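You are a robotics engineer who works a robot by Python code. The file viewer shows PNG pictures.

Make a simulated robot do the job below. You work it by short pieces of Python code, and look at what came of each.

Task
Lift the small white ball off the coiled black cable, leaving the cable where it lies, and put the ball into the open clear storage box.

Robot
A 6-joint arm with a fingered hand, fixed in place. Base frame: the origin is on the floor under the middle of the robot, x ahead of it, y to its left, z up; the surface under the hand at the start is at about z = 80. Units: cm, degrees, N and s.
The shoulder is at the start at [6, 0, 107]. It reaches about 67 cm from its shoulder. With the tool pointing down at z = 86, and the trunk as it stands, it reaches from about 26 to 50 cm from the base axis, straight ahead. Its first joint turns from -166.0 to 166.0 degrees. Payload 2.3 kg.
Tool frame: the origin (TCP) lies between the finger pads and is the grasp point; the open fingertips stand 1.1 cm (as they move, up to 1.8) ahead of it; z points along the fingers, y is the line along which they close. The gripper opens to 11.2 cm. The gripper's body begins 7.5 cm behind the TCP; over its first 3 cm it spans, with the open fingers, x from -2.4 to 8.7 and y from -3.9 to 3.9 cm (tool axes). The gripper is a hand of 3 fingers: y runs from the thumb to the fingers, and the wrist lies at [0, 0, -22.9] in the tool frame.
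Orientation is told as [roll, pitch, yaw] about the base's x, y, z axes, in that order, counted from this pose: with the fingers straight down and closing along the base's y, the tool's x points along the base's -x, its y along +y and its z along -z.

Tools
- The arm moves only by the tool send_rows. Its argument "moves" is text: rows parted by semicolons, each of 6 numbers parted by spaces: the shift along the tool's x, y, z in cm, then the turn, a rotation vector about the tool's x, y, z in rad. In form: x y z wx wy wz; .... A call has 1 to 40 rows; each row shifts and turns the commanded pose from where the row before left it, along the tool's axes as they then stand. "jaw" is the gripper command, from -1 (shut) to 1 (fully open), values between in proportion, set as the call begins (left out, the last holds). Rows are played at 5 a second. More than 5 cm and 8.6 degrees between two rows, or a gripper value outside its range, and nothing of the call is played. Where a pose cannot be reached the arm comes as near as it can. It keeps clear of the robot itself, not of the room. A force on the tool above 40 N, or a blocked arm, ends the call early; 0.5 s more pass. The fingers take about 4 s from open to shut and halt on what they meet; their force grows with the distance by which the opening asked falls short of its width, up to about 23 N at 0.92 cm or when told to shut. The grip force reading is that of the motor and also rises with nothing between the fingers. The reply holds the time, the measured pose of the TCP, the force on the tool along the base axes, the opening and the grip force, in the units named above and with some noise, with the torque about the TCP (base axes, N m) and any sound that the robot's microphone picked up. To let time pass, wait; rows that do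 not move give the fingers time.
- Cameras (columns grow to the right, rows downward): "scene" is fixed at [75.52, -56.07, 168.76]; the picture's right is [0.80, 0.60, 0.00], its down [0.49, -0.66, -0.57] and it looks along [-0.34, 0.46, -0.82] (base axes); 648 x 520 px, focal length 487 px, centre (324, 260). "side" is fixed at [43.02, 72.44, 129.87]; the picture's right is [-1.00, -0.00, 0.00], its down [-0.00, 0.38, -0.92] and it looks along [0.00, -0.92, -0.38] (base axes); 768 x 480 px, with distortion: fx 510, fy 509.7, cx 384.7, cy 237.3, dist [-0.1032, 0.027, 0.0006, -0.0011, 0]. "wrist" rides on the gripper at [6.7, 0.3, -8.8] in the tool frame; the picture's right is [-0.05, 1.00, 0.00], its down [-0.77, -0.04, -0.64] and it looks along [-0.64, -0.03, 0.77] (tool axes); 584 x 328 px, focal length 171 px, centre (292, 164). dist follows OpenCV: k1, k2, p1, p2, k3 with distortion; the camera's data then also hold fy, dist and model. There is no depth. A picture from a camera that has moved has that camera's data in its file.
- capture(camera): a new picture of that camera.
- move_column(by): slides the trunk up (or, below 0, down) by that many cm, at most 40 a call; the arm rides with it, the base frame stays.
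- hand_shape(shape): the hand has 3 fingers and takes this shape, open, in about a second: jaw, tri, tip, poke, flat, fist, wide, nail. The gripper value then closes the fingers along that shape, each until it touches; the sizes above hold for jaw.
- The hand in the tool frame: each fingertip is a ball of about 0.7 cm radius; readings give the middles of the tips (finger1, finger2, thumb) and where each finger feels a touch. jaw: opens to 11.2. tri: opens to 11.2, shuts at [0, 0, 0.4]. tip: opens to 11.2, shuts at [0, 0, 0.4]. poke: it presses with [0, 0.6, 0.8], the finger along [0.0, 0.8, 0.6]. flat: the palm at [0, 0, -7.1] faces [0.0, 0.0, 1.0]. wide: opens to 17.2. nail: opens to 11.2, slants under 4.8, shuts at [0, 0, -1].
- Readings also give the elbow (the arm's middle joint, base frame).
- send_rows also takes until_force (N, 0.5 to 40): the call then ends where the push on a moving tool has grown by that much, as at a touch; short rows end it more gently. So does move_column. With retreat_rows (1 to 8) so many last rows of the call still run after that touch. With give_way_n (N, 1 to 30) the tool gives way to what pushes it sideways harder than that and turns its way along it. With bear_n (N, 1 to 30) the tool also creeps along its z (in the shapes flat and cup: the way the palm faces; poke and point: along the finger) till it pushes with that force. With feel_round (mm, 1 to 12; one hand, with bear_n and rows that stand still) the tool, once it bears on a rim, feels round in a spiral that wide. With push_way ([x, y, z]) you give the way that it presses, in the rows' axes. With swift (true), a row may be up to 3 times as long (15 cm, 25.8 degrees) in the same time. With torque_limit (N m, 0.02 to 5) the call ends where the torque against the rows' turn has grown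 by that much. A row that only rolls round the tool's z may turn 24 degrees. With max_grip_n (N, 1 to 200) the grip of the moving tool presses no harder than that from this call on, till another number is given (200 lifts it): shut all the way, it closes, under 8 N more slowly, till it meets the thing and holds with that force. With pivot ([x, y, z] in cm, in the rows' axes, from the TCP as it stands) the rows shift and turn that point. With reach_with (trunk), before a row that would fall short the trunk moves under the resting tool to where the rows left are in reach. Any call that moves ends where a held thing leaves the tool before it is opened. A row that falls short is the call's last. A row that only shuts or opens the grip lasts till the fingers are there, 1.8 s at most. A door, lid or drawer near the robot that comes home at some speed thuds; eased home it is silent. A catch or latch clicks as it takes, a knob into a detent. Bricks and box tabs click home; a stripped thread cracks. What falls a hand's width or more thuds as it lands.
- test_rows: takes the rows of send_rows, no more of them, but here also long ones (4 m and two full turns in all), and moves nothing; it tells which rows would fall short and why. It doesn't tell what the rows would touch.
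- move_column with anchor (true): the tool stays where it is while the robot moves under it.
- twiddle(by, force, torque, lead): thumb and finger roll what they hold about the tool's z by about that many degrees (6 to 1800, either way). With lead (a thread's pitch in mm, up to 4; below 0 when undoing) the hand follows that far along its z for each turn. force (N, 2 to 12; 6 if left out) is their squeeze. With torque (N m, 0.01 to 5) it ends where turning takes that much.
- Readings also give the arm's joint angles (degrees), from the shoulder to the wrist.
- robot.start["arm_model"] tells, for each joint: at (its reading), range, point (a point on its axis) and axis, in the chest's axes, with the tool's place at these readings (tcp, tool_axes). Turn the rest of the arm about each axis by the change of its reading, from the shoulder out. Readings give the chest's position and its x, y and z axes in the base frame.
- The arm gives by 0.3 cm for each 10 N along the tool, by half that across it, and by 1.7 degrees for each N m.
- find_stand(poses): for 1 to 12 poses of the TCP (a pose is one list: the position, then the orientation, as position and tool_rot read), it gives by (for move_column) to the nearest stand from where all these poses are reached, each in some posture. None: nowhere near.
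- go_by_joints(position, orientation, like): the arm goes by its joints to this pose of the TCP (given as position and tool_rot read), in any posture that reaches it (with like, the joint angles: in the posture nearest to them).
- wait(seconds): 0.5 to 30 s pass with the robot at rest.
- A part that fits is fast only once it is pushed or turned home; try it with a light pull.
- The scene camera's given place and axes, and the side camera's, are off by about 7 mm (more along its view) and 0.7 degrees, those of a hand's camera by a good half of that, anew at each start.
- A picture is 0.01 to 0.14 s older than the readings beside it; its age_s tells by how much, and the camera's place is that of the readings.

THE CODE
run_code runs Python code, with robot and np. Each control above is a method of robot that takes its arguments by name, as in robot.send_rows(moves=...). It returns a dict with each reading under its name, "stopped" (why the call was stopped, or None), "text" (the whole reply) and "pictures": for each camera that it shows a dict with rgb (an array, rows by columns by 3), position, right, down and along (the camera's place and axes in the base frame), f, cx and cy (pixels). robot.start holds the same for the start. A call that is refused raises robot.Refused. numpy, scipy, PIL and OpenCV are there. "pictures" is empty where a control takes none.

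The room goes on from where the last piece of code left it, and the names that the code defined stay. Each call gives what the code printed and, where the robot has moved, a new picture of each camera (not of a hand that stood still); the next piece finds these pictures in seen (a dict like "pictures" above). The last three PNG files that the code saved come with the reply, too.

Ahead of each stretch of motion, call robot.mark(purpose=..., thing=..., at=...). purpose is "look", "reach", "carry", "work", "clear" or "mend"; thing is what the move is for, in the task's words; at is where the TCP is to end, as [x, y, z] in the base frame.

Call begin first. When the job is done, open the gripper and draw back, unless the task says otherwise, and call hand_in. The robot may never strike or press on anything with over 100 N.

Request:
begin()

```text
The code runs in /workdir/runs/start0.
time: 0.0
position: [25.09, -23.14, 115.18]
tool_rot: [-0.2, 0.1, 0.2]
force: [-0.8, 0.2, 0.8]
wrist_torque: [0.0, 0.01, 0.01]
width: 11.2
grip_force: 0.1
shape: jaw
fingertips: [[0.96, 6.19, 0.53], [-1.01, 6.21, 0.55], [-0.05, -6.29, 0.37]]
joint angles: [50.2, 24.2, 0.0, 41.3, -116.4, -152.2, 103.3]
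elbow: [13.48, -9.08, 126.81]
trunk travel left (down, up): [-42.5, 16.5]
chest position: [0.01, 0.05, 107.04]
chest axes: [[1.0, 0.0, 0.0007], [0.0, 1.0, -0.0004], [-0.0007, 0.0004, 1.0]]
at 0 s; pictures: scene, wrist, side
```

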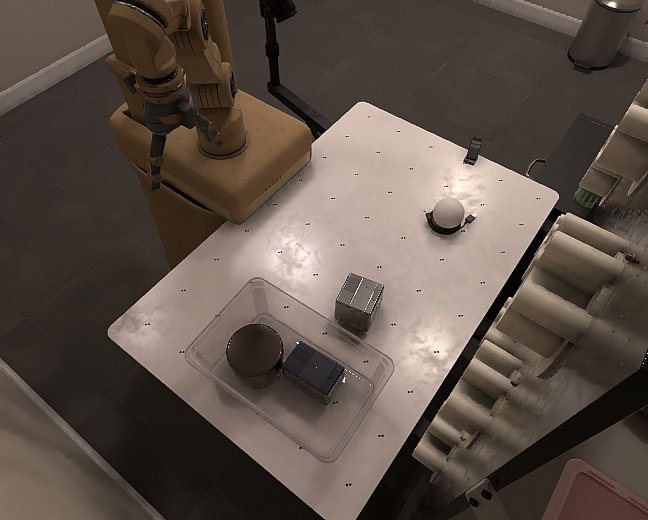

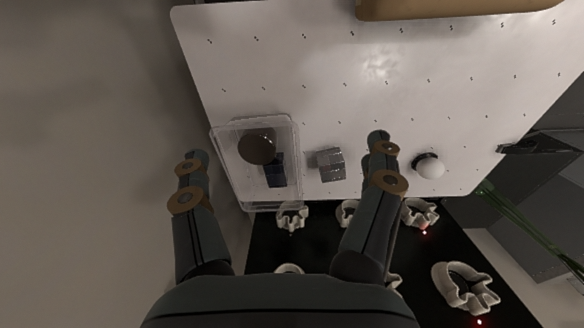

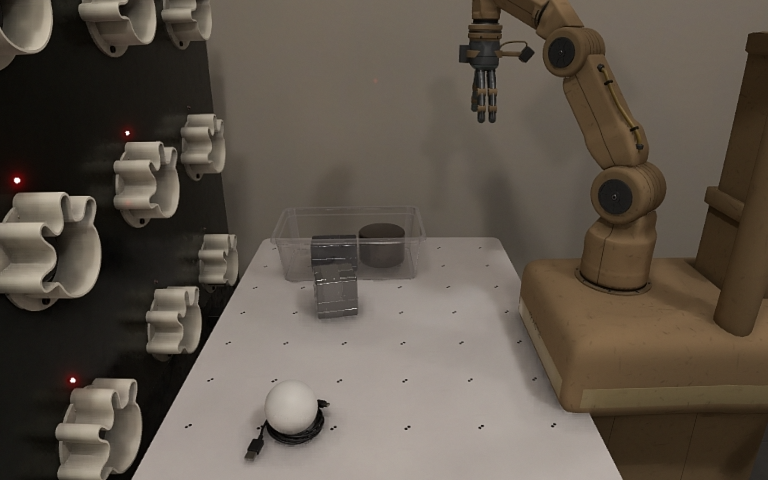

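```python
from PIL import Image
import cv2
S=robot.start
print(S.keys())
for k,v in S['pictures'].items():
    print(k,{a:b for a,b in v.items() if a!='rgb'})
print(S['arm_model'])
def crop(p,box,sc,name):
    im=Image.fromarray(p['rgb']).crop(box); im=im.resize((im.width*sc,im.height*sc),Image.BICUBIC); im.save(name)
P=S['pictures']
crop(P['scene'],(400,170,500,260),9,'a.png')
crop(P['side'],(230,360,350,470),8,'b.png')
crop(P['scene'],(170,255,410,475),4,'c.png')
```

```text
dict_keys(['stopped', 'text', 'time', 'position', 'tool_rot', 'force', 'wrist_torque', 'width', 'grip_force', 'shape', 'fingertips', 'joint angles', 'elbow', 'trunk travel left (down, up)', 'chest position', 'chest axes', 'pictures', 'arm_model'])
scene {'position': array([ 75.52, -56.07, 168.76]), 'right': array([0.8029, 0.5962, 0.    ]), 'down': array([ 0.4892, -0.6588, -0.5715]), 'along': array([-0.3407,  0.4589, -0.8206]), 'f': 486.8, 'cx': 324.0, 'cy': 260.0, 'age_s': 0.083}
wrist {'position': array([ 18.37, -22.9 , 123.83]), 'right': array([ 0.0434,  0.9991, -0.0037]), 'down': array([ 0.77  , -0.0311,  0.6373]), 'along': array([ 0.6366, -0.0304, -0.7706]), 'f': 171.4, 'cx': 292.0, 'cy': 164.0, 'age_s': 0.026}
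side {'position': array([ 43.02,  72.44, 129.87]), 'right': array([-1.   , -0.004,  0.   ]), 'down': array([-0.0015,  0.3849, -0.923 ]), 'along': array([ 0.0037, -0.923 , -0.3849]), 'f': 510.0, 'cx': 384.7, 'cy': 237.3, 'fy': 509.7, 'dist': array([-0.1032,  0.027 ,  0.0006, -0.0011,  0.    ]), 'model': 'radial', 'age_s': 0.046}
{'at': [50.22, 24.15, 0.0, 41.34, -116.42, -152.21, 103.32], 'range': [[-164.0, 164.0], [-84.0, 118.0], [0.0, 0.0], [2.0, 147.0], [-164.0, 164.0], [-164.0, 164.0], [-172.0, 172.0]], 'point': [[6.07, -0.04, -14.12], [6.08, -0.05, 0.01], [7.88, -2.21, 6.27], [13.83, -9.35, 19.65], [16.97, -13.12, 25.18], [25.34, -23.17, 31.12], [25.34, -23.18, 24.12]], 'axis': [[-0.0007, 0.0004, -1.0], [0.7685, 0.6399, -0.0003], [0.0, 0.0, 0.0], [0.7685, 0.6399, -0.0003], [0.5825, -0.6994, 0.414], [0.2006, -0.8433, -0.4987], [-0.0008, -0.0019, -1.0]], 'slides': [False, False, False, False, False, False, False], 'tcp': [25.32, -23.21, 8.25], 'tool_axes': [[-1.0, -0.0018, 0.0008], [-0.0018, 1.0, -0.0019], [-0.0008, -0.0019, -1.0]]}
at 0 s; pictures: a.png, b.png, c.png
```

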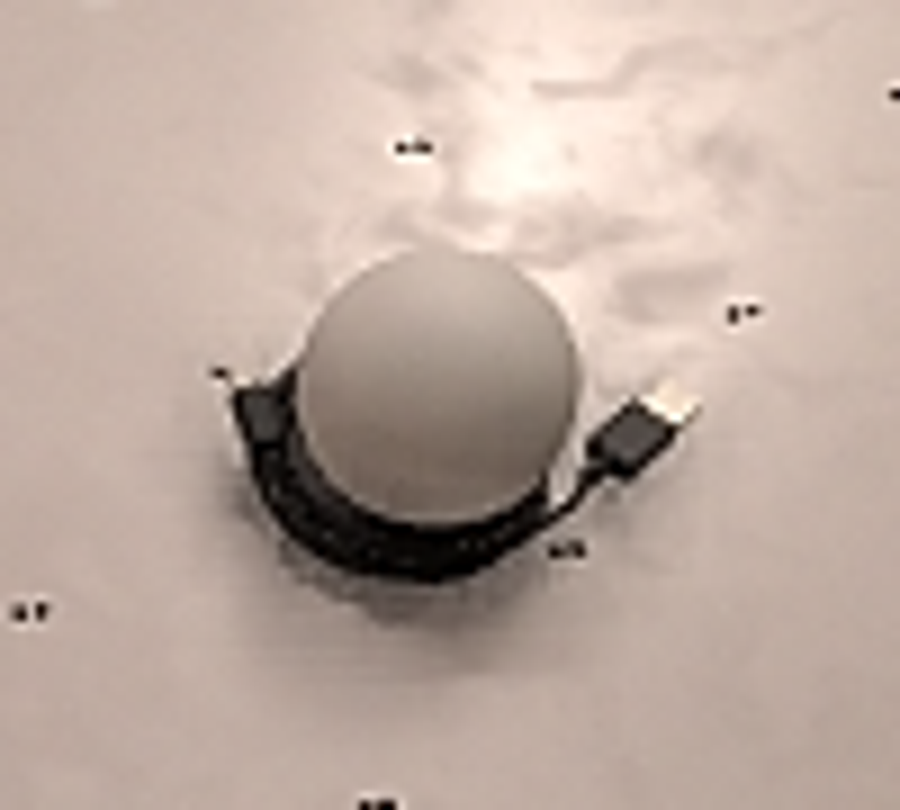

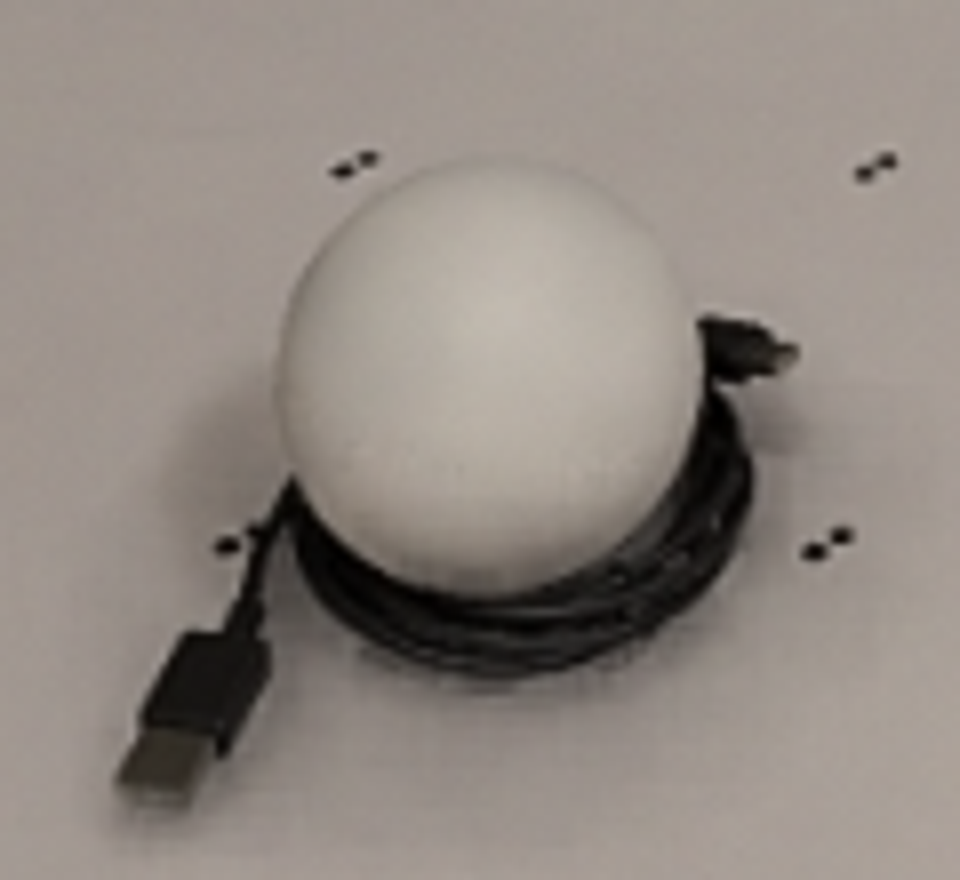

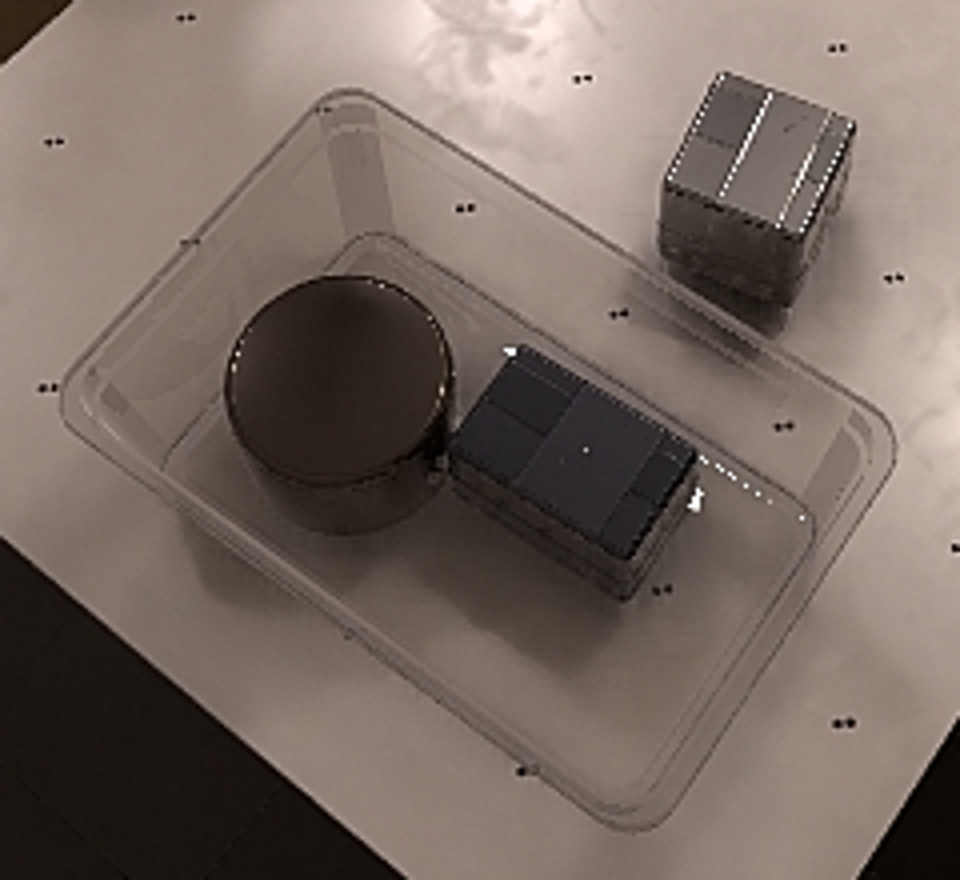

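```python
def ray(p,u,v):
    if 'dist' in p:
        K=np.array([[p['f'],0,p['cx']],[0,p['fy'],p['cy']],[0,0,1]])
        x,y=cv2.undistortPoints(np.array([[[u,v]]],float),K,np.array(p['dist']))[0,0]
    else: x,y=(u-p['cx'])/p['f'],(v-p['cy'])/p['f']
    d=np.array(p['along'])+x*np.array(p['right'])+y*np.array(p['down'])
    return np.array(p['position']),d/np.linalg.norm(d)
def onz(p,u,v,z):
    o,d=ray(p,u,v); return o+d*(z-o[2])/d[2]
def tri(*rs):
    A=np.zeros((3,3));b=np.zeros(3)
    for o,d in rs:
        M=np.eye(3)-np.outer(d,d);A+=M;b+=M@o
    x=np.linalg.solve(A,b)
    return x,[round(float(np.linalg.norm(np.cross(x-o,d))),2) for o,d in rs]
def proj(p,X):
    X=np.array(X,float)-p['position']; c=np.array([X@p['right'],X@p['down'],X@p['along']])
    if 'dist' in p:
        K=np.array([[p['f'],0,p['cx']],[0,p['fy'],p['cy']],[0,0,1]])
        return cv2.projectPoints(c[None],np.zeros(3),np.zeros(3),K,np.array(p['dist']))[0][0,0]
    return np.array([p['cx']+p['f']*c[0]/c[2],p['cy']+p['f']*c[1]/c[2]])
np.set_printoptions(precision=2,suppress=True)
sc,si,wr=P['scene'],P['side'],P['wrist']
r1=ray(sc,400+439/9,170+386/9); r2=ray(si,230+490/8,360+377/8)
B,e=tri(r1,r2);print(B,e)
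print('diam',(281/9)/487*np.linalg.norm(B-r1[0])*(r1[1]@sc['along'])**1.5, (430/8)/510*np.linalg.norm(B-r2[0])*(r2[1]@si['along']))
print(proj(wr,B))
crop(si,(260,190,440,330),6,'a.png')
crop(wr,(195,100,365,225),6,'b.png')
crop(wr,(400,140,460,190),12,'c.png')
```

```text
[55.41 19.42 83.3 ] [0.25, 0.25]
diam 7.031248234482441 7.046297288556023
[433.02 168.39]
at 0 s; pictures: a.png, b.png, c.png
```

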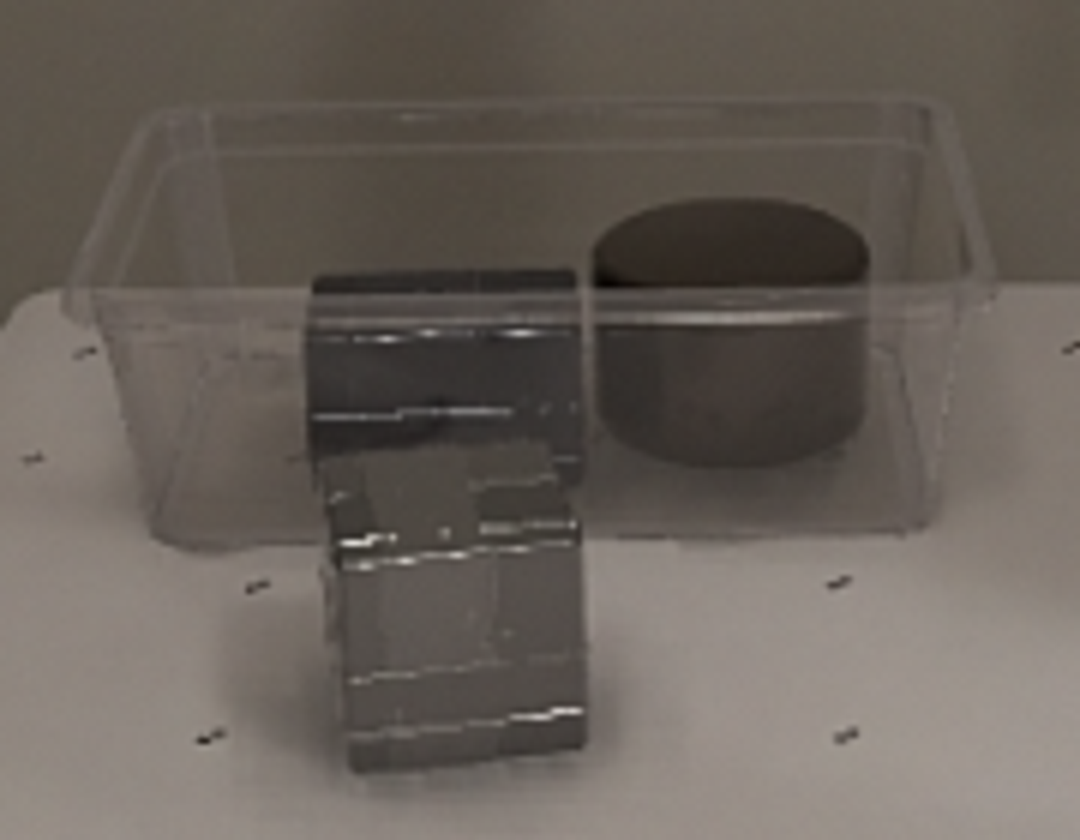

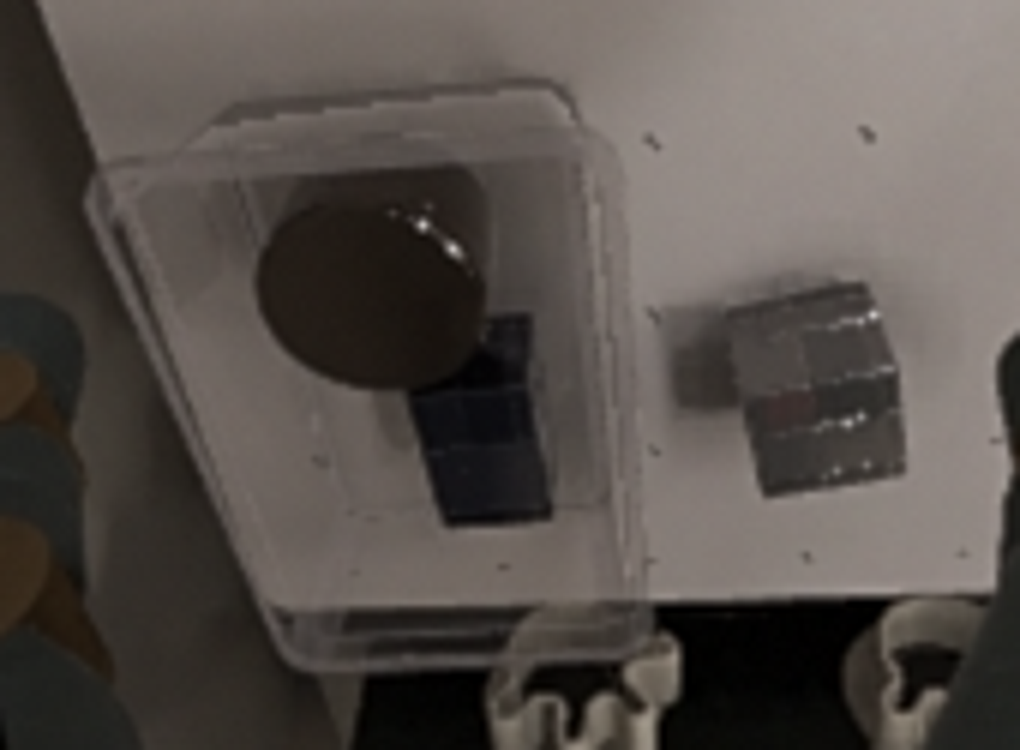

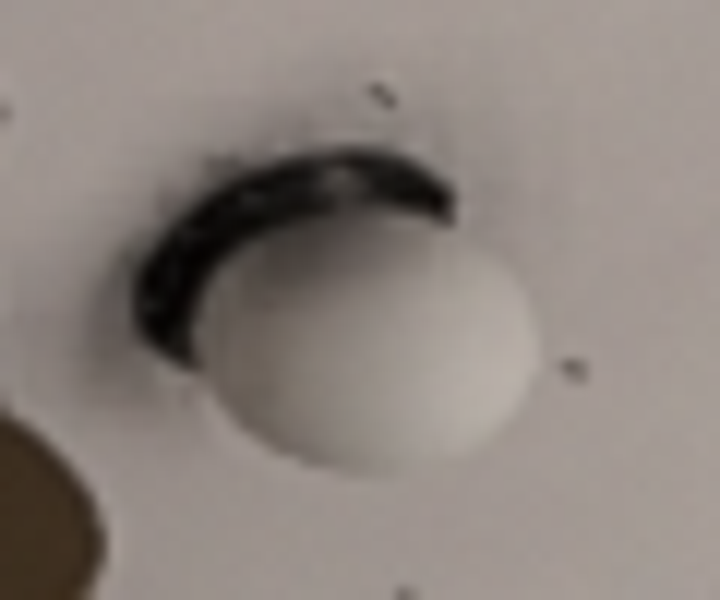

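```python
from scipy import ndimage as ndi
def avg(cam,n=6):
    ps=[robot.capture(camera=cam)['pictures'][cam] for _ in range(n)]
    p=dict(ps[0]); p['rgb']=np.mean([q['rgb'] for q in ps],0).round().astype(np.uint8); return p
sc,si,wr=avg('scene'),avg('side'),avg('wrist')
print(wr['position'])
def dots(p,thr=14):
    g=p['rgb'].astype(float).mean(2); bg=ndi.median_filter(g,11); d=bg-g
    m=(d>thr)&(bg>85)
    L,n=ndi.label(ndi.binary_dilation(m,iterations=2)); out=[]
    for i,s in enumerate(ndi.find_objects(L)):
        if s[0].stop-s[0].start<12 and s[1].stop-s[1].start<15:
            w=np.clip(d[s],0,None)*(L[s]==i+1); w=np.clip(w-4,0,None); c=ndi.center_of_mass(w)
            u,v=c[1]+s[1].start+.5,c[0]+s[0].start+.5
            X=onz(p,u,v,79.5)
            if 15<X[0]<73 and -48<X[1]<42: out.append((u,v,X[0],X[1]))
    return np.array(out)
D={k:dots(p) for k,p in zip(['sc','si','wr'],[sc,si,wr])}
img=np.full((1000,700,3),255,np.uint8)
for k,c in zip(D,[(255,0,0),(0,160,0),(0,0,255)]):
    for u,v,x,y in D[k]: cv2.circle(img,(int((x-10)*10),int((48-y)*10)),4,c,-1)
Image.fromarray(img).save('a.png')
crop(sc,(100,80,260,210),6,'b.png'); crop(si,(440,20,550,130),8,'c.png')
from scipy.spatial.transform import Rotation as Rot
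R0=np.diag([-1.,1,-1])
def Rof(rpy): return Rot.from_euler('xyz',rpy,degrees=True).as_matrix()@R0
def rpyof(R): return Rot.from_matrix(R@R0.T).as_euler('xyz',degrees=True)
for t in S['fingertips']:
    X=np.array(S['position'])+Rof(S['tool_rot'])@np.array(t); print(X,proj(sc,X),proj(si,X),proj(wr,X))
```

```text
[ 18.37 -22.9  123.83]
[ 24.11 -16.96 114.63] [214.56 138.22] [494.73 121.36] [392.98 137.54]
[ 26.08 -16.93 114.61] [223.49 143.13] [483.58 121.4 ] [383.76 162.13]
[ 25.16 -29.43 114.83] [161.7  184.86] [477.05 109.4 ] [199.28 159.48]
at 0 s; pictures: a.png, b.png, c.png
```

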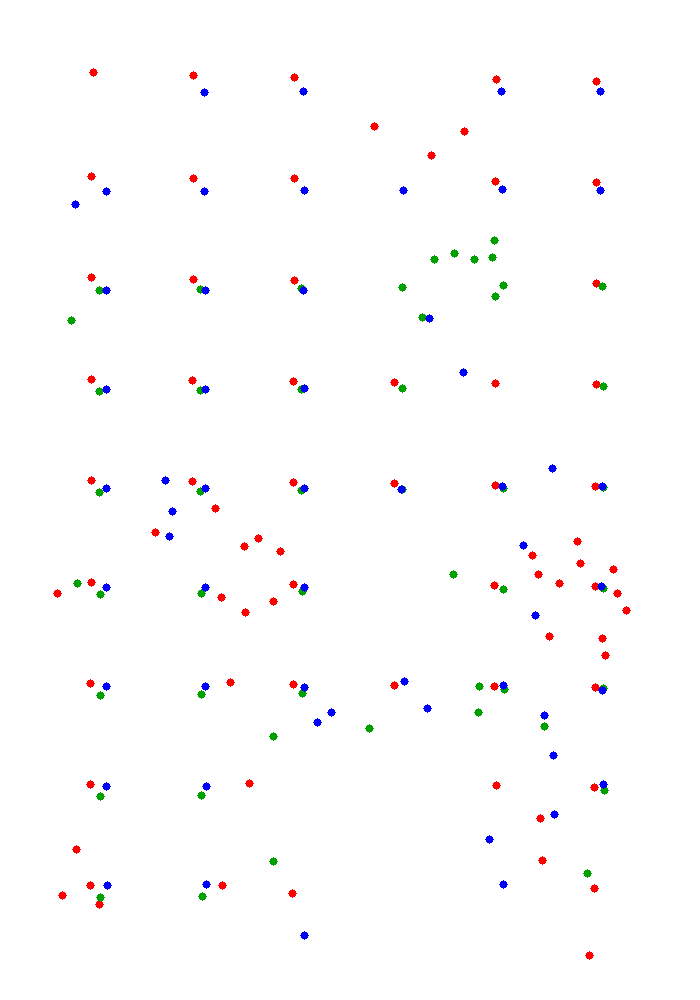

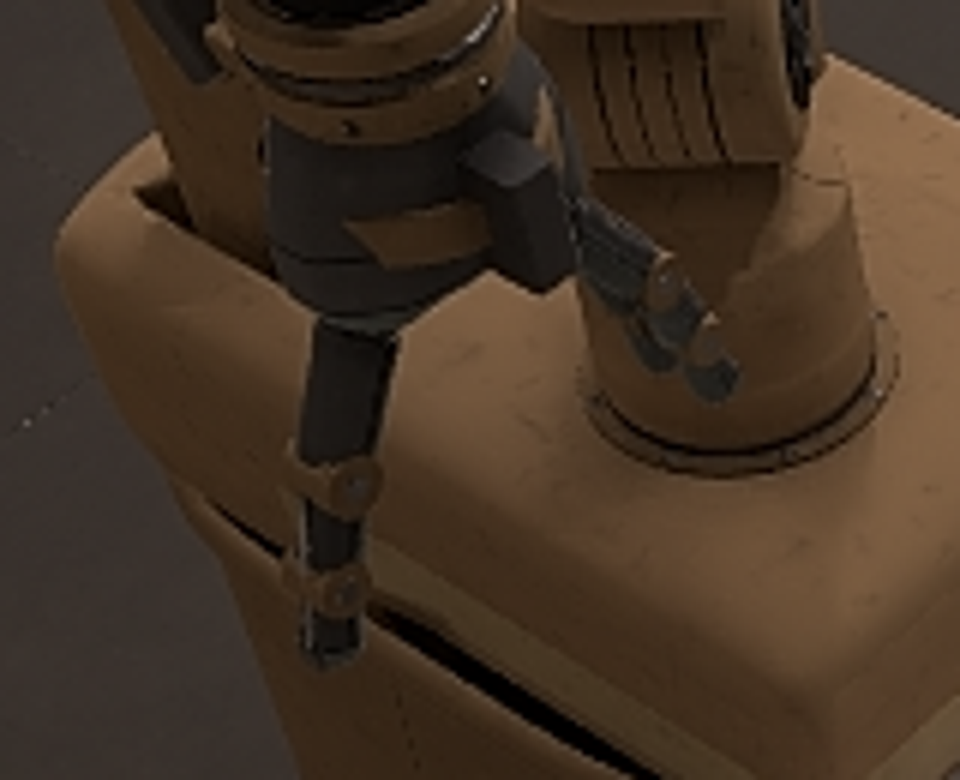

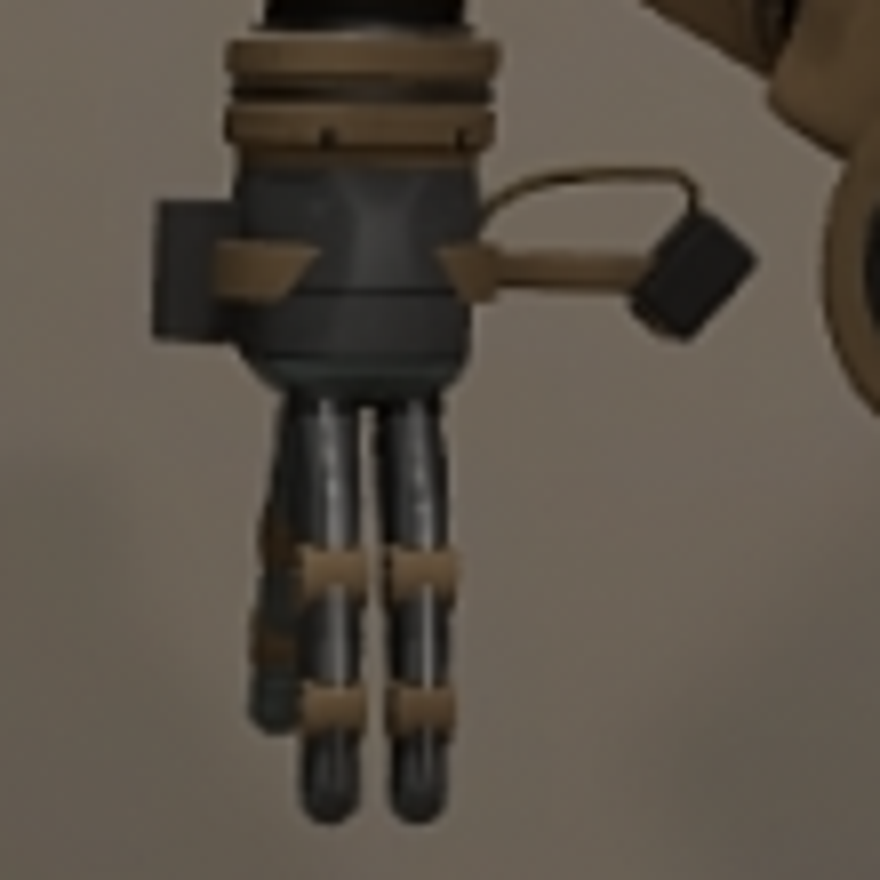

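```python
from scipy.optimize import least_squares
cams={'sc':sc,'si':si,'wr':wr}
obs={}
off={'sc':(-0.9,0.5),'si':(0,-0.2),'wr':(0.2,0.1)}
for k in D:
    o=[]
    for u,v,x,y in D[k]:
        i=round((x-20.2-off[k][0])/10);j=round((y+1-off[k][1])/10)
        if np.hypot(x-20.2-off[k][0]-10*i,y+1-off[k][1]-10*j)<1.4: o.append((u,v,i,j))
    obs[k]=np.array(o)
tips=[np.array(S['position'])+Rof(S['tool_rot'])@np.array(t) for t in S['fingertips']]
tipobs={'si':[(492.3,119.4),(481.3,119.4),(474.3,108.5)],'sc':[(209.5,138.3),(219,143.3),(155.5,186.7)]}
def adj(p,q):
    p=dict(p);R=Rot.from_rotvec(np.radians(q[3:])).as_matrix()
    p['position']=p['position']+q[:3]
    for a in ['right','down','along']: p[a]=R@p[a]
    return p
def res(q):
    r=[];x0,y0,z0,th,s=q[18:]
    for n,k in enumerate(cams):
        c=adj(cams[k],q[6*n:6*n+6]); sg=.25 if k=='wr' else .5
        r+=list(q[6*n:6*n+6]/sg)
        for u,v,i,j in obs[k]:
            X=[x0+s*(i*np.cos(th)-j*np.sin(th)),y0+s*(i*np.sin(th)+j*np.cos(th)),z0]
            e=(proj(c,X)-[u,v])/.4; r+=list(e/np.sqrt(1+np.sum(e**2)/4)**.5/1)
        if k in tipobs:
            for X,uv in zip(tips,tipobs[k]): r+=list((proj(c,X)-uv)/1.0)
    r.append((z0-80)/1.)
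    return np.array(r)
f=least_squares(res,np.r_[np.zeros(18),20.2,-1,79.8,0,10]); q=f.x
print(q[:18].reshape(3,6),q[18:],f.cost,len(f.fun))
print(np.sqrt(np.diag(np.linalg.inv(f.jac.T@f.jac)))[18:])
C={k:adj(cams[k],q[6*n:6*n+6]) for n,k in enumerate(cams)}
B,e=tri(ray(C['sc'],400+439/9,170+386/9),ray(C['si'],230+490/8,360+377/8),ray(C['wr'],400+367/12,140+343/12));print('ball',B,e)
# box rim corners
def T(a,b,c=None):
    rs=[ray(C['sc'],170+a[0]/4,255+a[1]/4)]
    if b: rs.append(ray(C['si'],260+b[0]/6,190+b[1]/6))
    if c: rs.append(ray(C['wr'],195+c[0]/6,100+c[1]/6))
    return tri(*rs)
print('rim near-left',T((345,88),(990,282),(605,135)))
print('rim far-left',T((895,440),(70,285),(645,660)))
print('rim far-right',T((640,828),(160,110),(295,672)))
print('rim near-right',T((62,400),(935,98),(90,180)))
print('block',T((525,345),(580,330)),T((697,453),(308,335),(552,518)),T((628,558),(315,275),(445,525)),T((450,445),(575,270),(410,395)))
print('cyl',T((340,380),(732,250),(372,295)))
print('cube',T((725,72),(582,545),(902,372)),T((855,120),(340,568),(905,475)),T((800,235),(322,462),(765,497)))
```

```text
[[-0.1   1.31  0.13 -0.39 -0.43  0.18]
 [-0.01 -0.08 -0.07  0.09 -0.29 -0.28]
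 [-0.54  0.42  0.6   0.09  0.06 -0.2 ]] [20.14 -0.22 79.85 -0.    9.98] 64.0463667094949 255
[0.1  0.13 0.17 0.   0.04]
ball [55.57 19.59 83.34] [0.06, 0.02, 0.06]
rim near-left (array([ 34.96, -22.51,  89.85]), [0.26, 0.22, 0.28])
rim far-left (array([ 65.86, -21.66,  90.34]), [0.3, 0.16, 0.34])
rim far-right (array([ 66.38, -40.99,  89.98]), [0.08, 0.16, 0.12])
rim near-right (array([ 35.76, -41.9 ,  89.76]), [0.18, 0.12, 0.12])
block (array([ 49.23, -26.68,  86.53]), [0.17, 0.17]) (array([ 58.63, -26.15,  86.48]), [0.12, 0.18, 0.21]) (array([ 59.04, -31.89,  86.41]), [0.11, 0.19, 0.23]) (array([ 49.59, -32.43,  86.4 ]), [0.1, 0.1, 0.09])
cyl (array([ 43.66, -33.16,  86.75]), [0.16, 0.22, 0.26])
cube (array([48.31, -9.2 , 87.2 ]), [0.13, 0.18, 0.14]) (array([55.21, -7.86, 87.19]), [0.1, 0.06, 0.09]) (array([ 56.57, -14.81,  87.23]), [0.11, 0.08, 0.13])
at 0 s; pictures: none, as the robot has not moved
```

```python
def ortho(p,z,xr,yr,s=22):
    xs=np.arange(xr[0],xr[1],1/s);ys=np.arange(yr[1],yr[0],-1/s)
    X,Y=np.meshgrid(xs,ys);W=np.stack([X,Y,np.full_like(X,z)],-1)-p['position']
    c=np.stack([W@p['right'],W@p['down'],W@p['along']],-1);x=c[...,0]/c[...,2];y=c[...,1]/c[...,2]
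    if 'dist' in p:
        k=p['dist'];r2=x*x+y*y;g=1+k[0]*r2+k[1]*r2*r2;x=x*g;y=y*g
    im=cv2.remap(p['rgb'],(p['cx']+p['f']*x-.5).astype('f'),(p['cy']+p['f']*y-.5).astype('f'),cv2.INTER_CUBIC)
    im=np.clip(im*1.4,0,255).astype(np.uint8)
    for gx in range(int(xr[0]),int(xr[1])):
        for gy in range(int(yr[0]),int(yr[1])):
            if gx%5==0 and gy%5==0:
                pt=(int((gx-xr[0])*s),int((yr[1]-gy)*s));cv2.circle(im,pt,2,(255,0,0),-1);cv2.putText(im,f'{gx},{gy}',pt,0,.35,(255,255,0))
    return im
Image.fromarray(ortho(C['sc'],80.1,(30,72),(-47,-17))).save('a.png')
Image.fromarray(ortho(C['sc'],90,(30,72),(-47,-17))).save('b.png')
Image.fromarray(np.clip(sc['rgb']*1.5,0,255).astype(np.uint8)).resize((1296,1040),Image.BICUBIC).save('c.png')
```

```text
at 0 s; pictures: a.png, b.png, c.png
```

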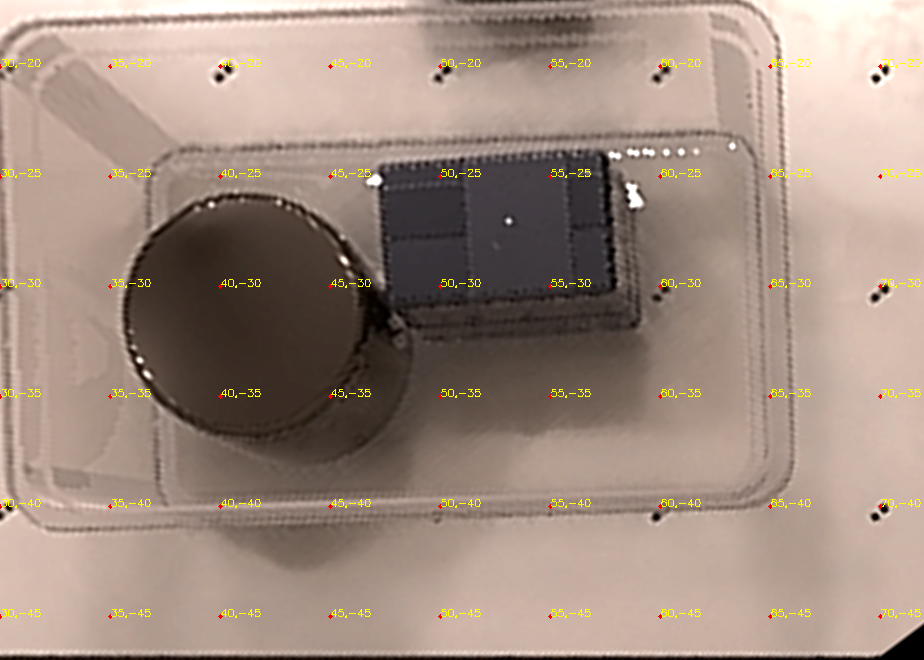

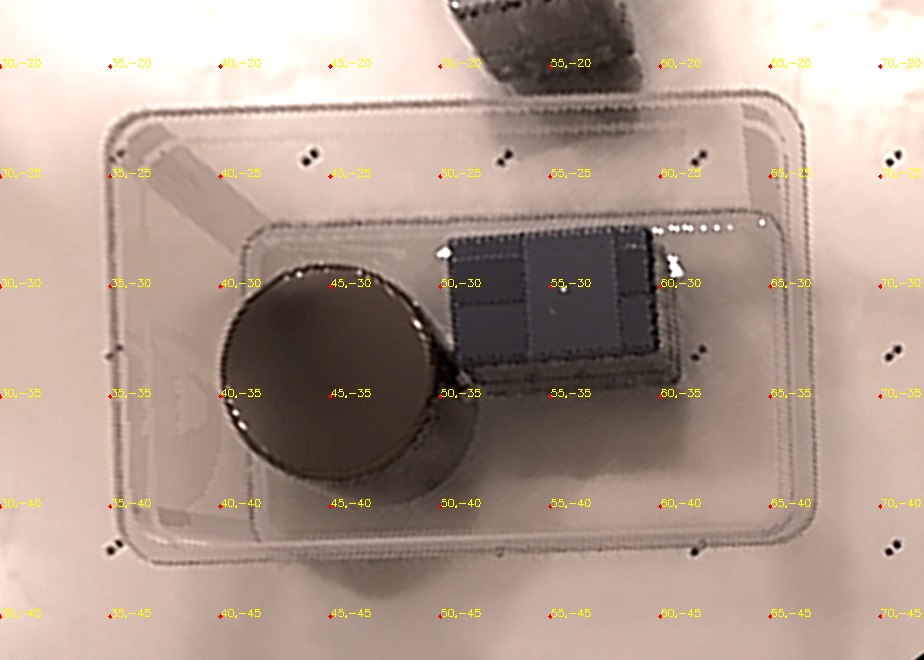

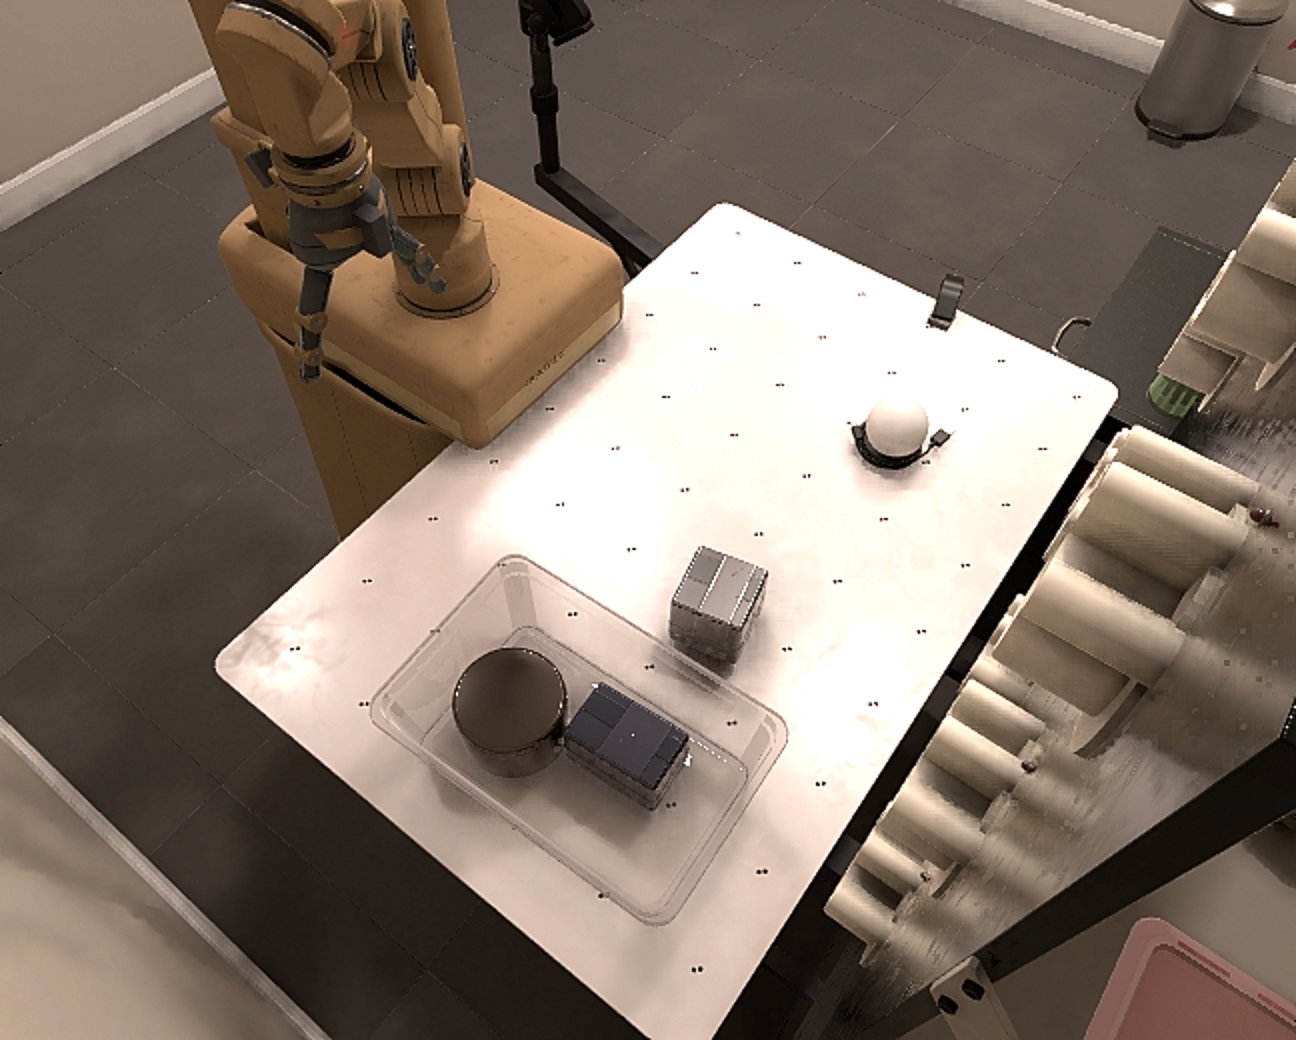

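```python
def T2(a,b): return tri(ray(C['sc'],400+a[0]/9,170+a[1]/9),ray(C['si'],230+b[0]/8,360+b[1]/8))
print('small plug tip',T2((238,378),(790,355)),'body',T2((262,412),(740,350)))
print('usb tip',T2((682,398),(155,795)),'usb neck',T2((590,475),(245,610)))
def ony(p,u,v,y):
    o,d=ray(p,u,v); return o+d*(y-o[1])/d[1]
Rs=Rof(S['tool_rot']);p0=np.array(S['position'])
for n,(u,v) in dict(boxTL=(155,203),boxBL=(155,338),bodyL=(238,340),bodyR=(470,340),palmL=(280,385),palmR=(445,385),camB=(688,340),camL=(628,298),camR=(757,260),camT=(700,207),ringL=(226,130),ringR=(496,130),ring2=(228,45)).items():
    print(n,Rs.T@(ony(C['si'],440+u/8,20+v/8,-23.14)-p0))
M=S['arm_model'];cp=np.array(S['chest position']);cA=np.array(S['chest axes']).T
def FK(q):
    R=np.eye(3);t=np.zeros(3);pts=[]
    for i in range(7):
        a=np.array(M['axis'][i]);p=np.array(M['point'][i]);pts.append(cp+cA@(R@p+t))
        if i==2: continue
        Ri=Rot.from_rotvec(a/np.linalg.norm(a)*np.radians(q[i]-M['at'][i])).as_matrix()
        t=t+R@(p-Ri@p);R=R@Ri
    return cp+cA@(R@np.array(M['tcp'])+t),cA@R@np.array(M['tool_axes']).T,pts
print(FK(M['at'])[0])
idx=[0,1,3,4,5,6]
def IK(p,R,q0):
    def r(x):
        q=np.zeros(7);q[idx]=x;a,b,_=FK(q);return np.r_[a-p,20*Rot.from_matrix(b@R.T).as_rotvec()]
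    f=least_squares(r,np.array(q0)[idx]);q=np.zeros(7);q[idx]=f.x;return q,np.linalg.norm(f.fun)
def Rt(az,tilt,roll):
    return (Rot.from_euler('z',az,degrees=True)*Rot.from_euler('y',-tilt,degrees=True)*Rot.from_euler('z',roll,degrees=True)).as_matrix()@R0
from scipy.spatial.transform import Slerp
def follow(ps,Rs_,q,n=6):
    for k in range(len(ps)-1):
        sl=Slerp([0,1],Rot.from_matrix([Rs_[k],Rs_[k+1]]))
        for s in np.linspace(0,1,n+1)[1:]:
            p=np.array(ps[k])*(1-s)+np.array(ps[k+1])*s;q,e=IK(p,sl(s).as_matrix(),q);print(p,q.round(0),round(e,2))
    return q
follow([p0,B,B+[-3,0,12],[52,-34,96],[54.5,-36.3,85]],[Rs,Rt(21.6,29,0),Rt(21.6,29,0),Rt(-37,47,127),Rt(-37,47,127)],M['at'])
```

```text
small plug tip (array([50.95, 17.67, 82.16]), [0.12, 0.12]) body (array([51.9 , 17.26, 81.9 ]), [0.16, 0.16])
usb tip (array([60.15, 25.69, 80.21]), [0.02, 0.02]) usb neck (array([59.49, 21.83, 80.35]), [0.02, 0.02])
boxTL [ -4.5   -0.06 -11.65]
boxBL [-4.39 -0.05 -8.73]
bodyL [-2.51 -0.04 -8.69]
bodyR [ 2.75 -0.02 -8.73]
palmL [-1.51 -0.03 -7.71]
palmR [ 2.25 -0.02 -7.74]
camB [ 7.74 -0.   -8.78]
camL [ 6.29 -0.01 -9.68]
camR [  9.17  -0.   -10.55]
camT [  7.78  -0.01 -11.68]
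ringL [ -2.98  -0.06 -13.21]
ringR [  3.05  -0.04 -13.27]
ring2 [ -3.01  -0.06 -15.01]
[ 25.32 -23.16 115.32]
[ 30.17 -16.02 109.87] [  36.    9.    0.   80. -143. -107.   84.] 0.0
[ 35.25  -8.9  104.57] [  21.    8.    0.   96. -151.  -81.   83.] 0.0
[40.33 -1.78 99.26] [   7.   15.    0.  102. -157.  -58.   84.] 0.0
[45.41  5.35 93.96] [  -5.   28.    0.   98. -162.  -40.   86.] 0.0
[50.49 12.47 88.65] [ -15.   46.    0.   83. -168.  -30.   91.] 0.0
[55.57 19.59 83.34] [ -22.   71.    0.   51. -171.  -34.   99.] 0.0
[55.07 19.59 85.34] [ -22.   66.    0.   56. -171.  -34.   99.] 0.0
[54.57 19.59 87.34] [ -22.   61.    0.   59. -171.  -35.  100.] 0.0
[54.07 19.59 89.34] [ -22.   57.    0.   62. -171.  -37.  101.] 0.0
[53.57 19.59 91.34] [ -23.   53.    0.   64. -171.  -39.  102.] 0.0
[53.07 19.59 93.34] [ -23.   50.    0.   65. -170.  -42.  103.] 0.0
[52.57 19.59 95.34] [ -23.   47.    0.   66. -170.  -45.  104.] 0.0
[52.47 10.66 95.45] [ -14.   41.    0.   74. -172.  -45.   86.] 0.0
[52.38  1.73 95.56] [  -5.   38.    0.   79. -178.  -44.   68.] 0.0
[52.28 -7.21 95.67] [   5.   37.    0.   82. -184.  -39.   50.] 0.0
[ 52.19 -16.14  95.78] [  15.   39.    0.   81. -190.  -32.   31.] 0.0
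[ 52.09 -25.07  95.89] [  26.   44.    0.   76. -191.  -24.    7.] 0.0
[ 52. -34.  96.] [  36.   53.    0.   63. -177.  -19.  -30.] 0.0
[ 52.42 -34.38  94.17] [  36.   57.    0.   60. -177.  -18.  -30.] 0.0
[ 52.83 -34.77  92.33] [  36.   61.    0.   57. -177.  -17.  -31.] 0.0
[ 53.25 -35.15  90.5 ] [  37.   66.    0.   53. -177.  -17.  -31.] 0.0
[ 53.67 -35.53  88.67] [  37.   71.    0.   47. -177.  -17.  -31.] 0.0
[ 54.08 -35.92  86.83] [  37.   77.    0.   39. -176.  -19.  -31.] 0.0
[ 54.5 -36.3  85. ] [  37.   86.    0.   25. -174.  -25.  -30.] 0.0
at 0 s; pictures: none, as the robot has not moved
```

```python
for az in [5,10,21.6,33,40]:
  for tl in [26,29]:
    q,e=IK(B,Rt(az,tl,0),[-22,71,0,51,-171,-34,99]);print(az,tl,q.round(0),round(e,2))
for az in [-45,-37,-32,-27,-22]:
  for tl in [45,48,52]:
    q,e=IK([54,-36.3,85],Rt(az,tl,125),[37,86,0,25,-174,-25,-30]);print(az,tl,q.round(0),round(e,2))
for a,b in [((357,325),(305,400)),((335,480),(283,540)),((330,585),(278,645))]:
    X,e=tri(ray(C['sc'],100+a[0]/6,80+a[1]/6),ray(C['si'],440+b[0]/8,20+b[1]/8));print(Rs.T@(X-p0),e)
```

```text
5 26 [ -25.   78.    0.   34. -179.  -51.  131.] 0.0
5 29 [ -26.   73.    0.   46. -187.  -41.  133.] 0.0
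10 26 [ -24.   76.    0.   38. -177.  -48.  123.] 0.0
10 29 [ -25.   72.    0.   49. -184.  -37.  124.] 0.0
21.6 26 [ -22.   74.    0.   41. -168.  -45.  102.] 0.0
21.6 29 [ -22.   71.    0.   51. -171.  -34.   99.] 0.0
33 26 [ -19.   76.    0.   38. -158.  -48.   83.] 0.0
33 29 [ -19.   72.    0.   49. -157.  -37.   76.] 0.0
40 26 [ -17.   79.    0.   32. -152.  -53.   74.] 0.0
40 29 [ -17.   74.    0.   44. -150.  -42.   65.] 0.0
-45 45 [  34.   90.    0.   16. -186.  -35.   -5.] 0.1
-45 48 [  34.   83.    0.   34. -202.  -21.    4.] 0.0
-45 52 [  34.   80.    0.   44. -237.  -12.   35.] 0.0
-37 45 [  37.   87.    0.   22. -172.  -30.  -28.] 0.0
-37 48 [  37.   81.    0.   37. -175.  -16.  -32.] 0.0
-37 52 [  37.   79.    0.   46. -176.   -4.  -37.] 0.0
-32 45 [  39.   90.    0.   16. -161.  -35.  -40.] 0.01
-32 48 [  39.   82.    0.   36. -155.  -18.  -54.] 0.0
-32 52 [  39.   79.    0.   45. -123.   -8.  -92.] 0.0
-27 45 [  41.   90.    0.   16. -152.  -36.  -52.] 0.21
-27 48 [  41.   84.    0.   31. -143.  -24.  -68.] 0.0
-27 52 [  41.   80.    0.   42. -115.  -15. -100.] 0.0
-22 45 [  42.   90.    0.   16. -144.  -38.  -62.] 0.54
-22 48 [  43.   91.    0.   16. -140.  -36.  -68.] 0.03
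-22 52 [  43.   83.    0.   36. -116.  -23.  -99.] 0.0
[-0.32 -2.99 -7.22] [0.1, 0.1]
[-0.32 -4.93 -3.79] [0.11, 0.11]
[-0.17 -6.01 -1.09] [0.04, 0.04]
at 0 s; pictures: none, as the robot has not moved
```

```python
from math import comb
def bez(cp_,s):
    n=len(cp_)-1;return sum(comb(n,i)*s**i*(1-s)**(n-i)*np.array(c,float) for i,c in enumerate(cp_))
def ease(n):
    t=(np.arange(n)+.5)/n;v=np.minimum(1,np.minimum(t,1-t)/.25)**.8;return np.cumsum(v)/v.sum()
def rows(p,R,poses):
    out=[];mx=[0,0]
    for p2,R2 in poses:
        d=R.T@(p2-p);w=Rot.from_matrix(R.T@R2).as_rotvec();mx=[max(mx[0],np.linalg.norm(d)),max(mx[1],np.degrees(np.linalg.norm(w)))]
        out.append(' '.join(f'{v:.3f}' for v in d)+' '+' '.join(f'{v:.5f}' for v in w));p,R=p2,R2
    print('max step',np.round(mx,2));return '; '.join(out)
Rg=Rt(33,28,0);G=B-0.25*Rg[:,2];PRE=G-8*Rg[:,2]
sl=Slerp([0,1],Rot.from_matrix([Rs,Rg]))
poses=[(bez([p0,PRE-12*Rg[:,2],PRE],s),sl(min(s,1)).as_matrix()) for s in ease(24)]
q=M['at']
for p,R in poses:
    q,e=IK(p,R,q);print(p,q.round(0),round(e,2))
mv=rows(p0,Rs,poses);print(robot.test_rows(moves=mv)['text'])
```

```text
[ 25.42 -22.59 114.98] [  49.   21.    0.   47. -122. -145.   98.] 0.0
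[ 26.2  -21.28 114.48] [  47.   18.    0.   53. -127. -138.   95.] 0.0
[ 27.36 -19.36 113.75] [  43.   15.    0.   61. -131. -131.   93.] 0.0
[ 28.84 -16.91 112.79] [  38.   12.    0.   68. -136. -123.   92.] 0.0
[ 30.6  -14.03 111.64] [  32.    9.    0.   74. -139. -115.   92.] 0.0
[ 32.57 -10.81 110.3 ] [  25.    8.    0.   80. -142. -107.   93.] 0.0
[ 34.59  -7.55 108.88] [  18.    8.    0.   84. -145. -100.   95.] 0.0
[ 36.5   -4.49 107.48] [  12.    9.    0.   86. -148.  -93.   96.] 0.0
[ 38.32  -1.62 106.09] [   6.   12.    0.   87. -150.  -87.   97.] 0.0
[ 40.03   1.05 104.73] [   1.   14.    0.   87. -152.  -81.   98.] 0.0
[ 41.64   3.52 103.39] [  -3.   18.    0.   86. -154.  -76.   98.] 0.0
[ 43.15   5.79 102.06] [  -6.   21.    0.   85. -155.  -71.   98.] 0.0
[ 44.56   7.87 100.76] [  -9.   25.    0.   83. -157.  -67.   97.] 0.0
[45.86  9.74 99.47] [ -11.   28.    0.   81. -158.  -63.   96.] 0.0
[47.06 11.42 98.21] [ -13.   32.    0.   79. -158.  -59.   94.] 0.0
[48.17 12.91 96.96] [ -15.   35.    0.   78. -159.  -56.   93.] 0.0
[49.16 14.19 95.73] [ -16.   39.    0.   76. -159.  -52.   90.] 0.0
[50.06 15.28 94.53] [ -17.   42.    0.   74. -160.  -49.   88.] 0.0
[50.81 16.11 93.42] [ -17.   44.    0.   73. -159.  -45.   85.] 0.0
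[51.37 16.69 92.48] [ -17.   46.    0.   72. -159.  -43.   82.] 0.0
[51.79 17.07 91.73] [ -17.   48.    0.   72. -158.  -40.   79.] 0.0
[52.07 17.3  91.16] [ -17.   49.    0.   72. -157.  -39.   76.] 0.0
[52.25 17.43 90.78] [ -17.   50.    0.   72. -157.  -37.   74.] 0.0
[52.32 17.48 90.63] [ -17.   50.    0.   72. -157.  -37.   74.] 0.0
max step [4.09 2.3 ]
every row is in reach
fingertips at the last pose, as now bent (base frame): [[48.7, 22.3, 89.9], [50.1, 23.3, 90.8], [56.2, 12.3, 90.4]]
at 0 s; pictures: scene, wrist, side
```

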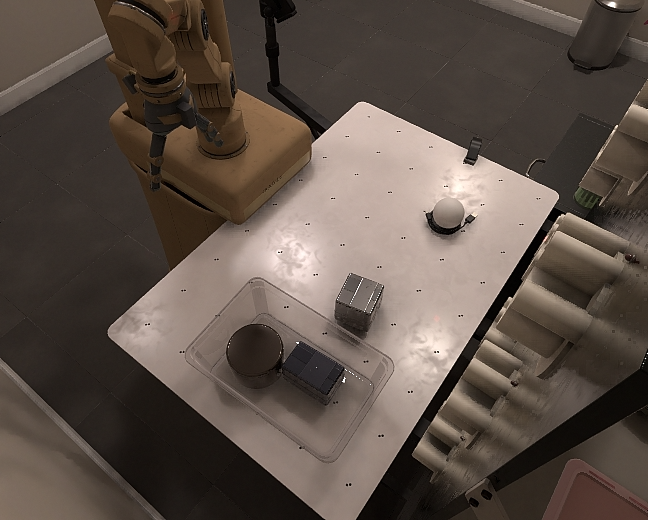

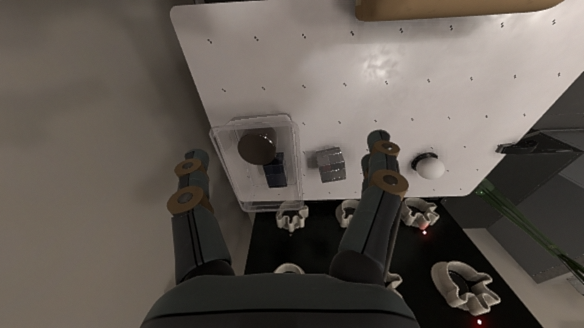

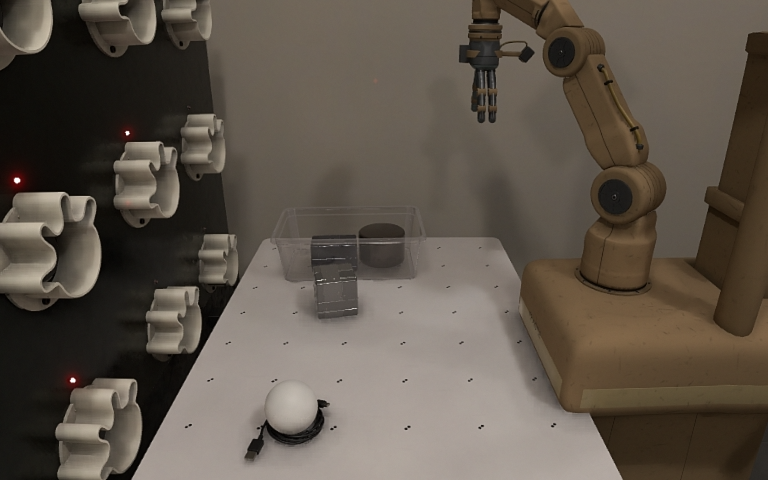

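```python
robot.mark(purpose='reach',thing='small white ball',at=G.round(2).tolist())
r=robot.send_rows(moves=mv,jaw=0.7);print(r['text'])
```

```text
time: 5.5
position: [52.57, 17.54, 90.75]
tool_rot: [0.2, -28.3, 32.7]
force: [0.0, 0.2, -0.2]
wrist_torque: [0.03, 0.02, -0.01]
width: 9.45
grip_force: 0.0
shape: jaw
fingertips: [[0.98, 5.41, 0.45], [-1.03, 5.34, 0.33], [0.03, -5.47, 0.33]]
joint angles: [-17.0, 50.4, 0.0, 70.5, -156.0, -37.9, 73.7]
elbow: [24.46, 5.76, 119.38]
joints allow a turn about the tool's z of: [100.0, -240.0]
trunk travel left (down, up): [-42.5, 16.5]
chest position: [0.02, 0.1, 106.93]
chest axes: [[1.0, 0.0, 0.0001], [0.0, 1.0, -0.0015], [-0.0001, 0.0015, 1.0]]
at 6 s; pictures: scene, wrist, side
```

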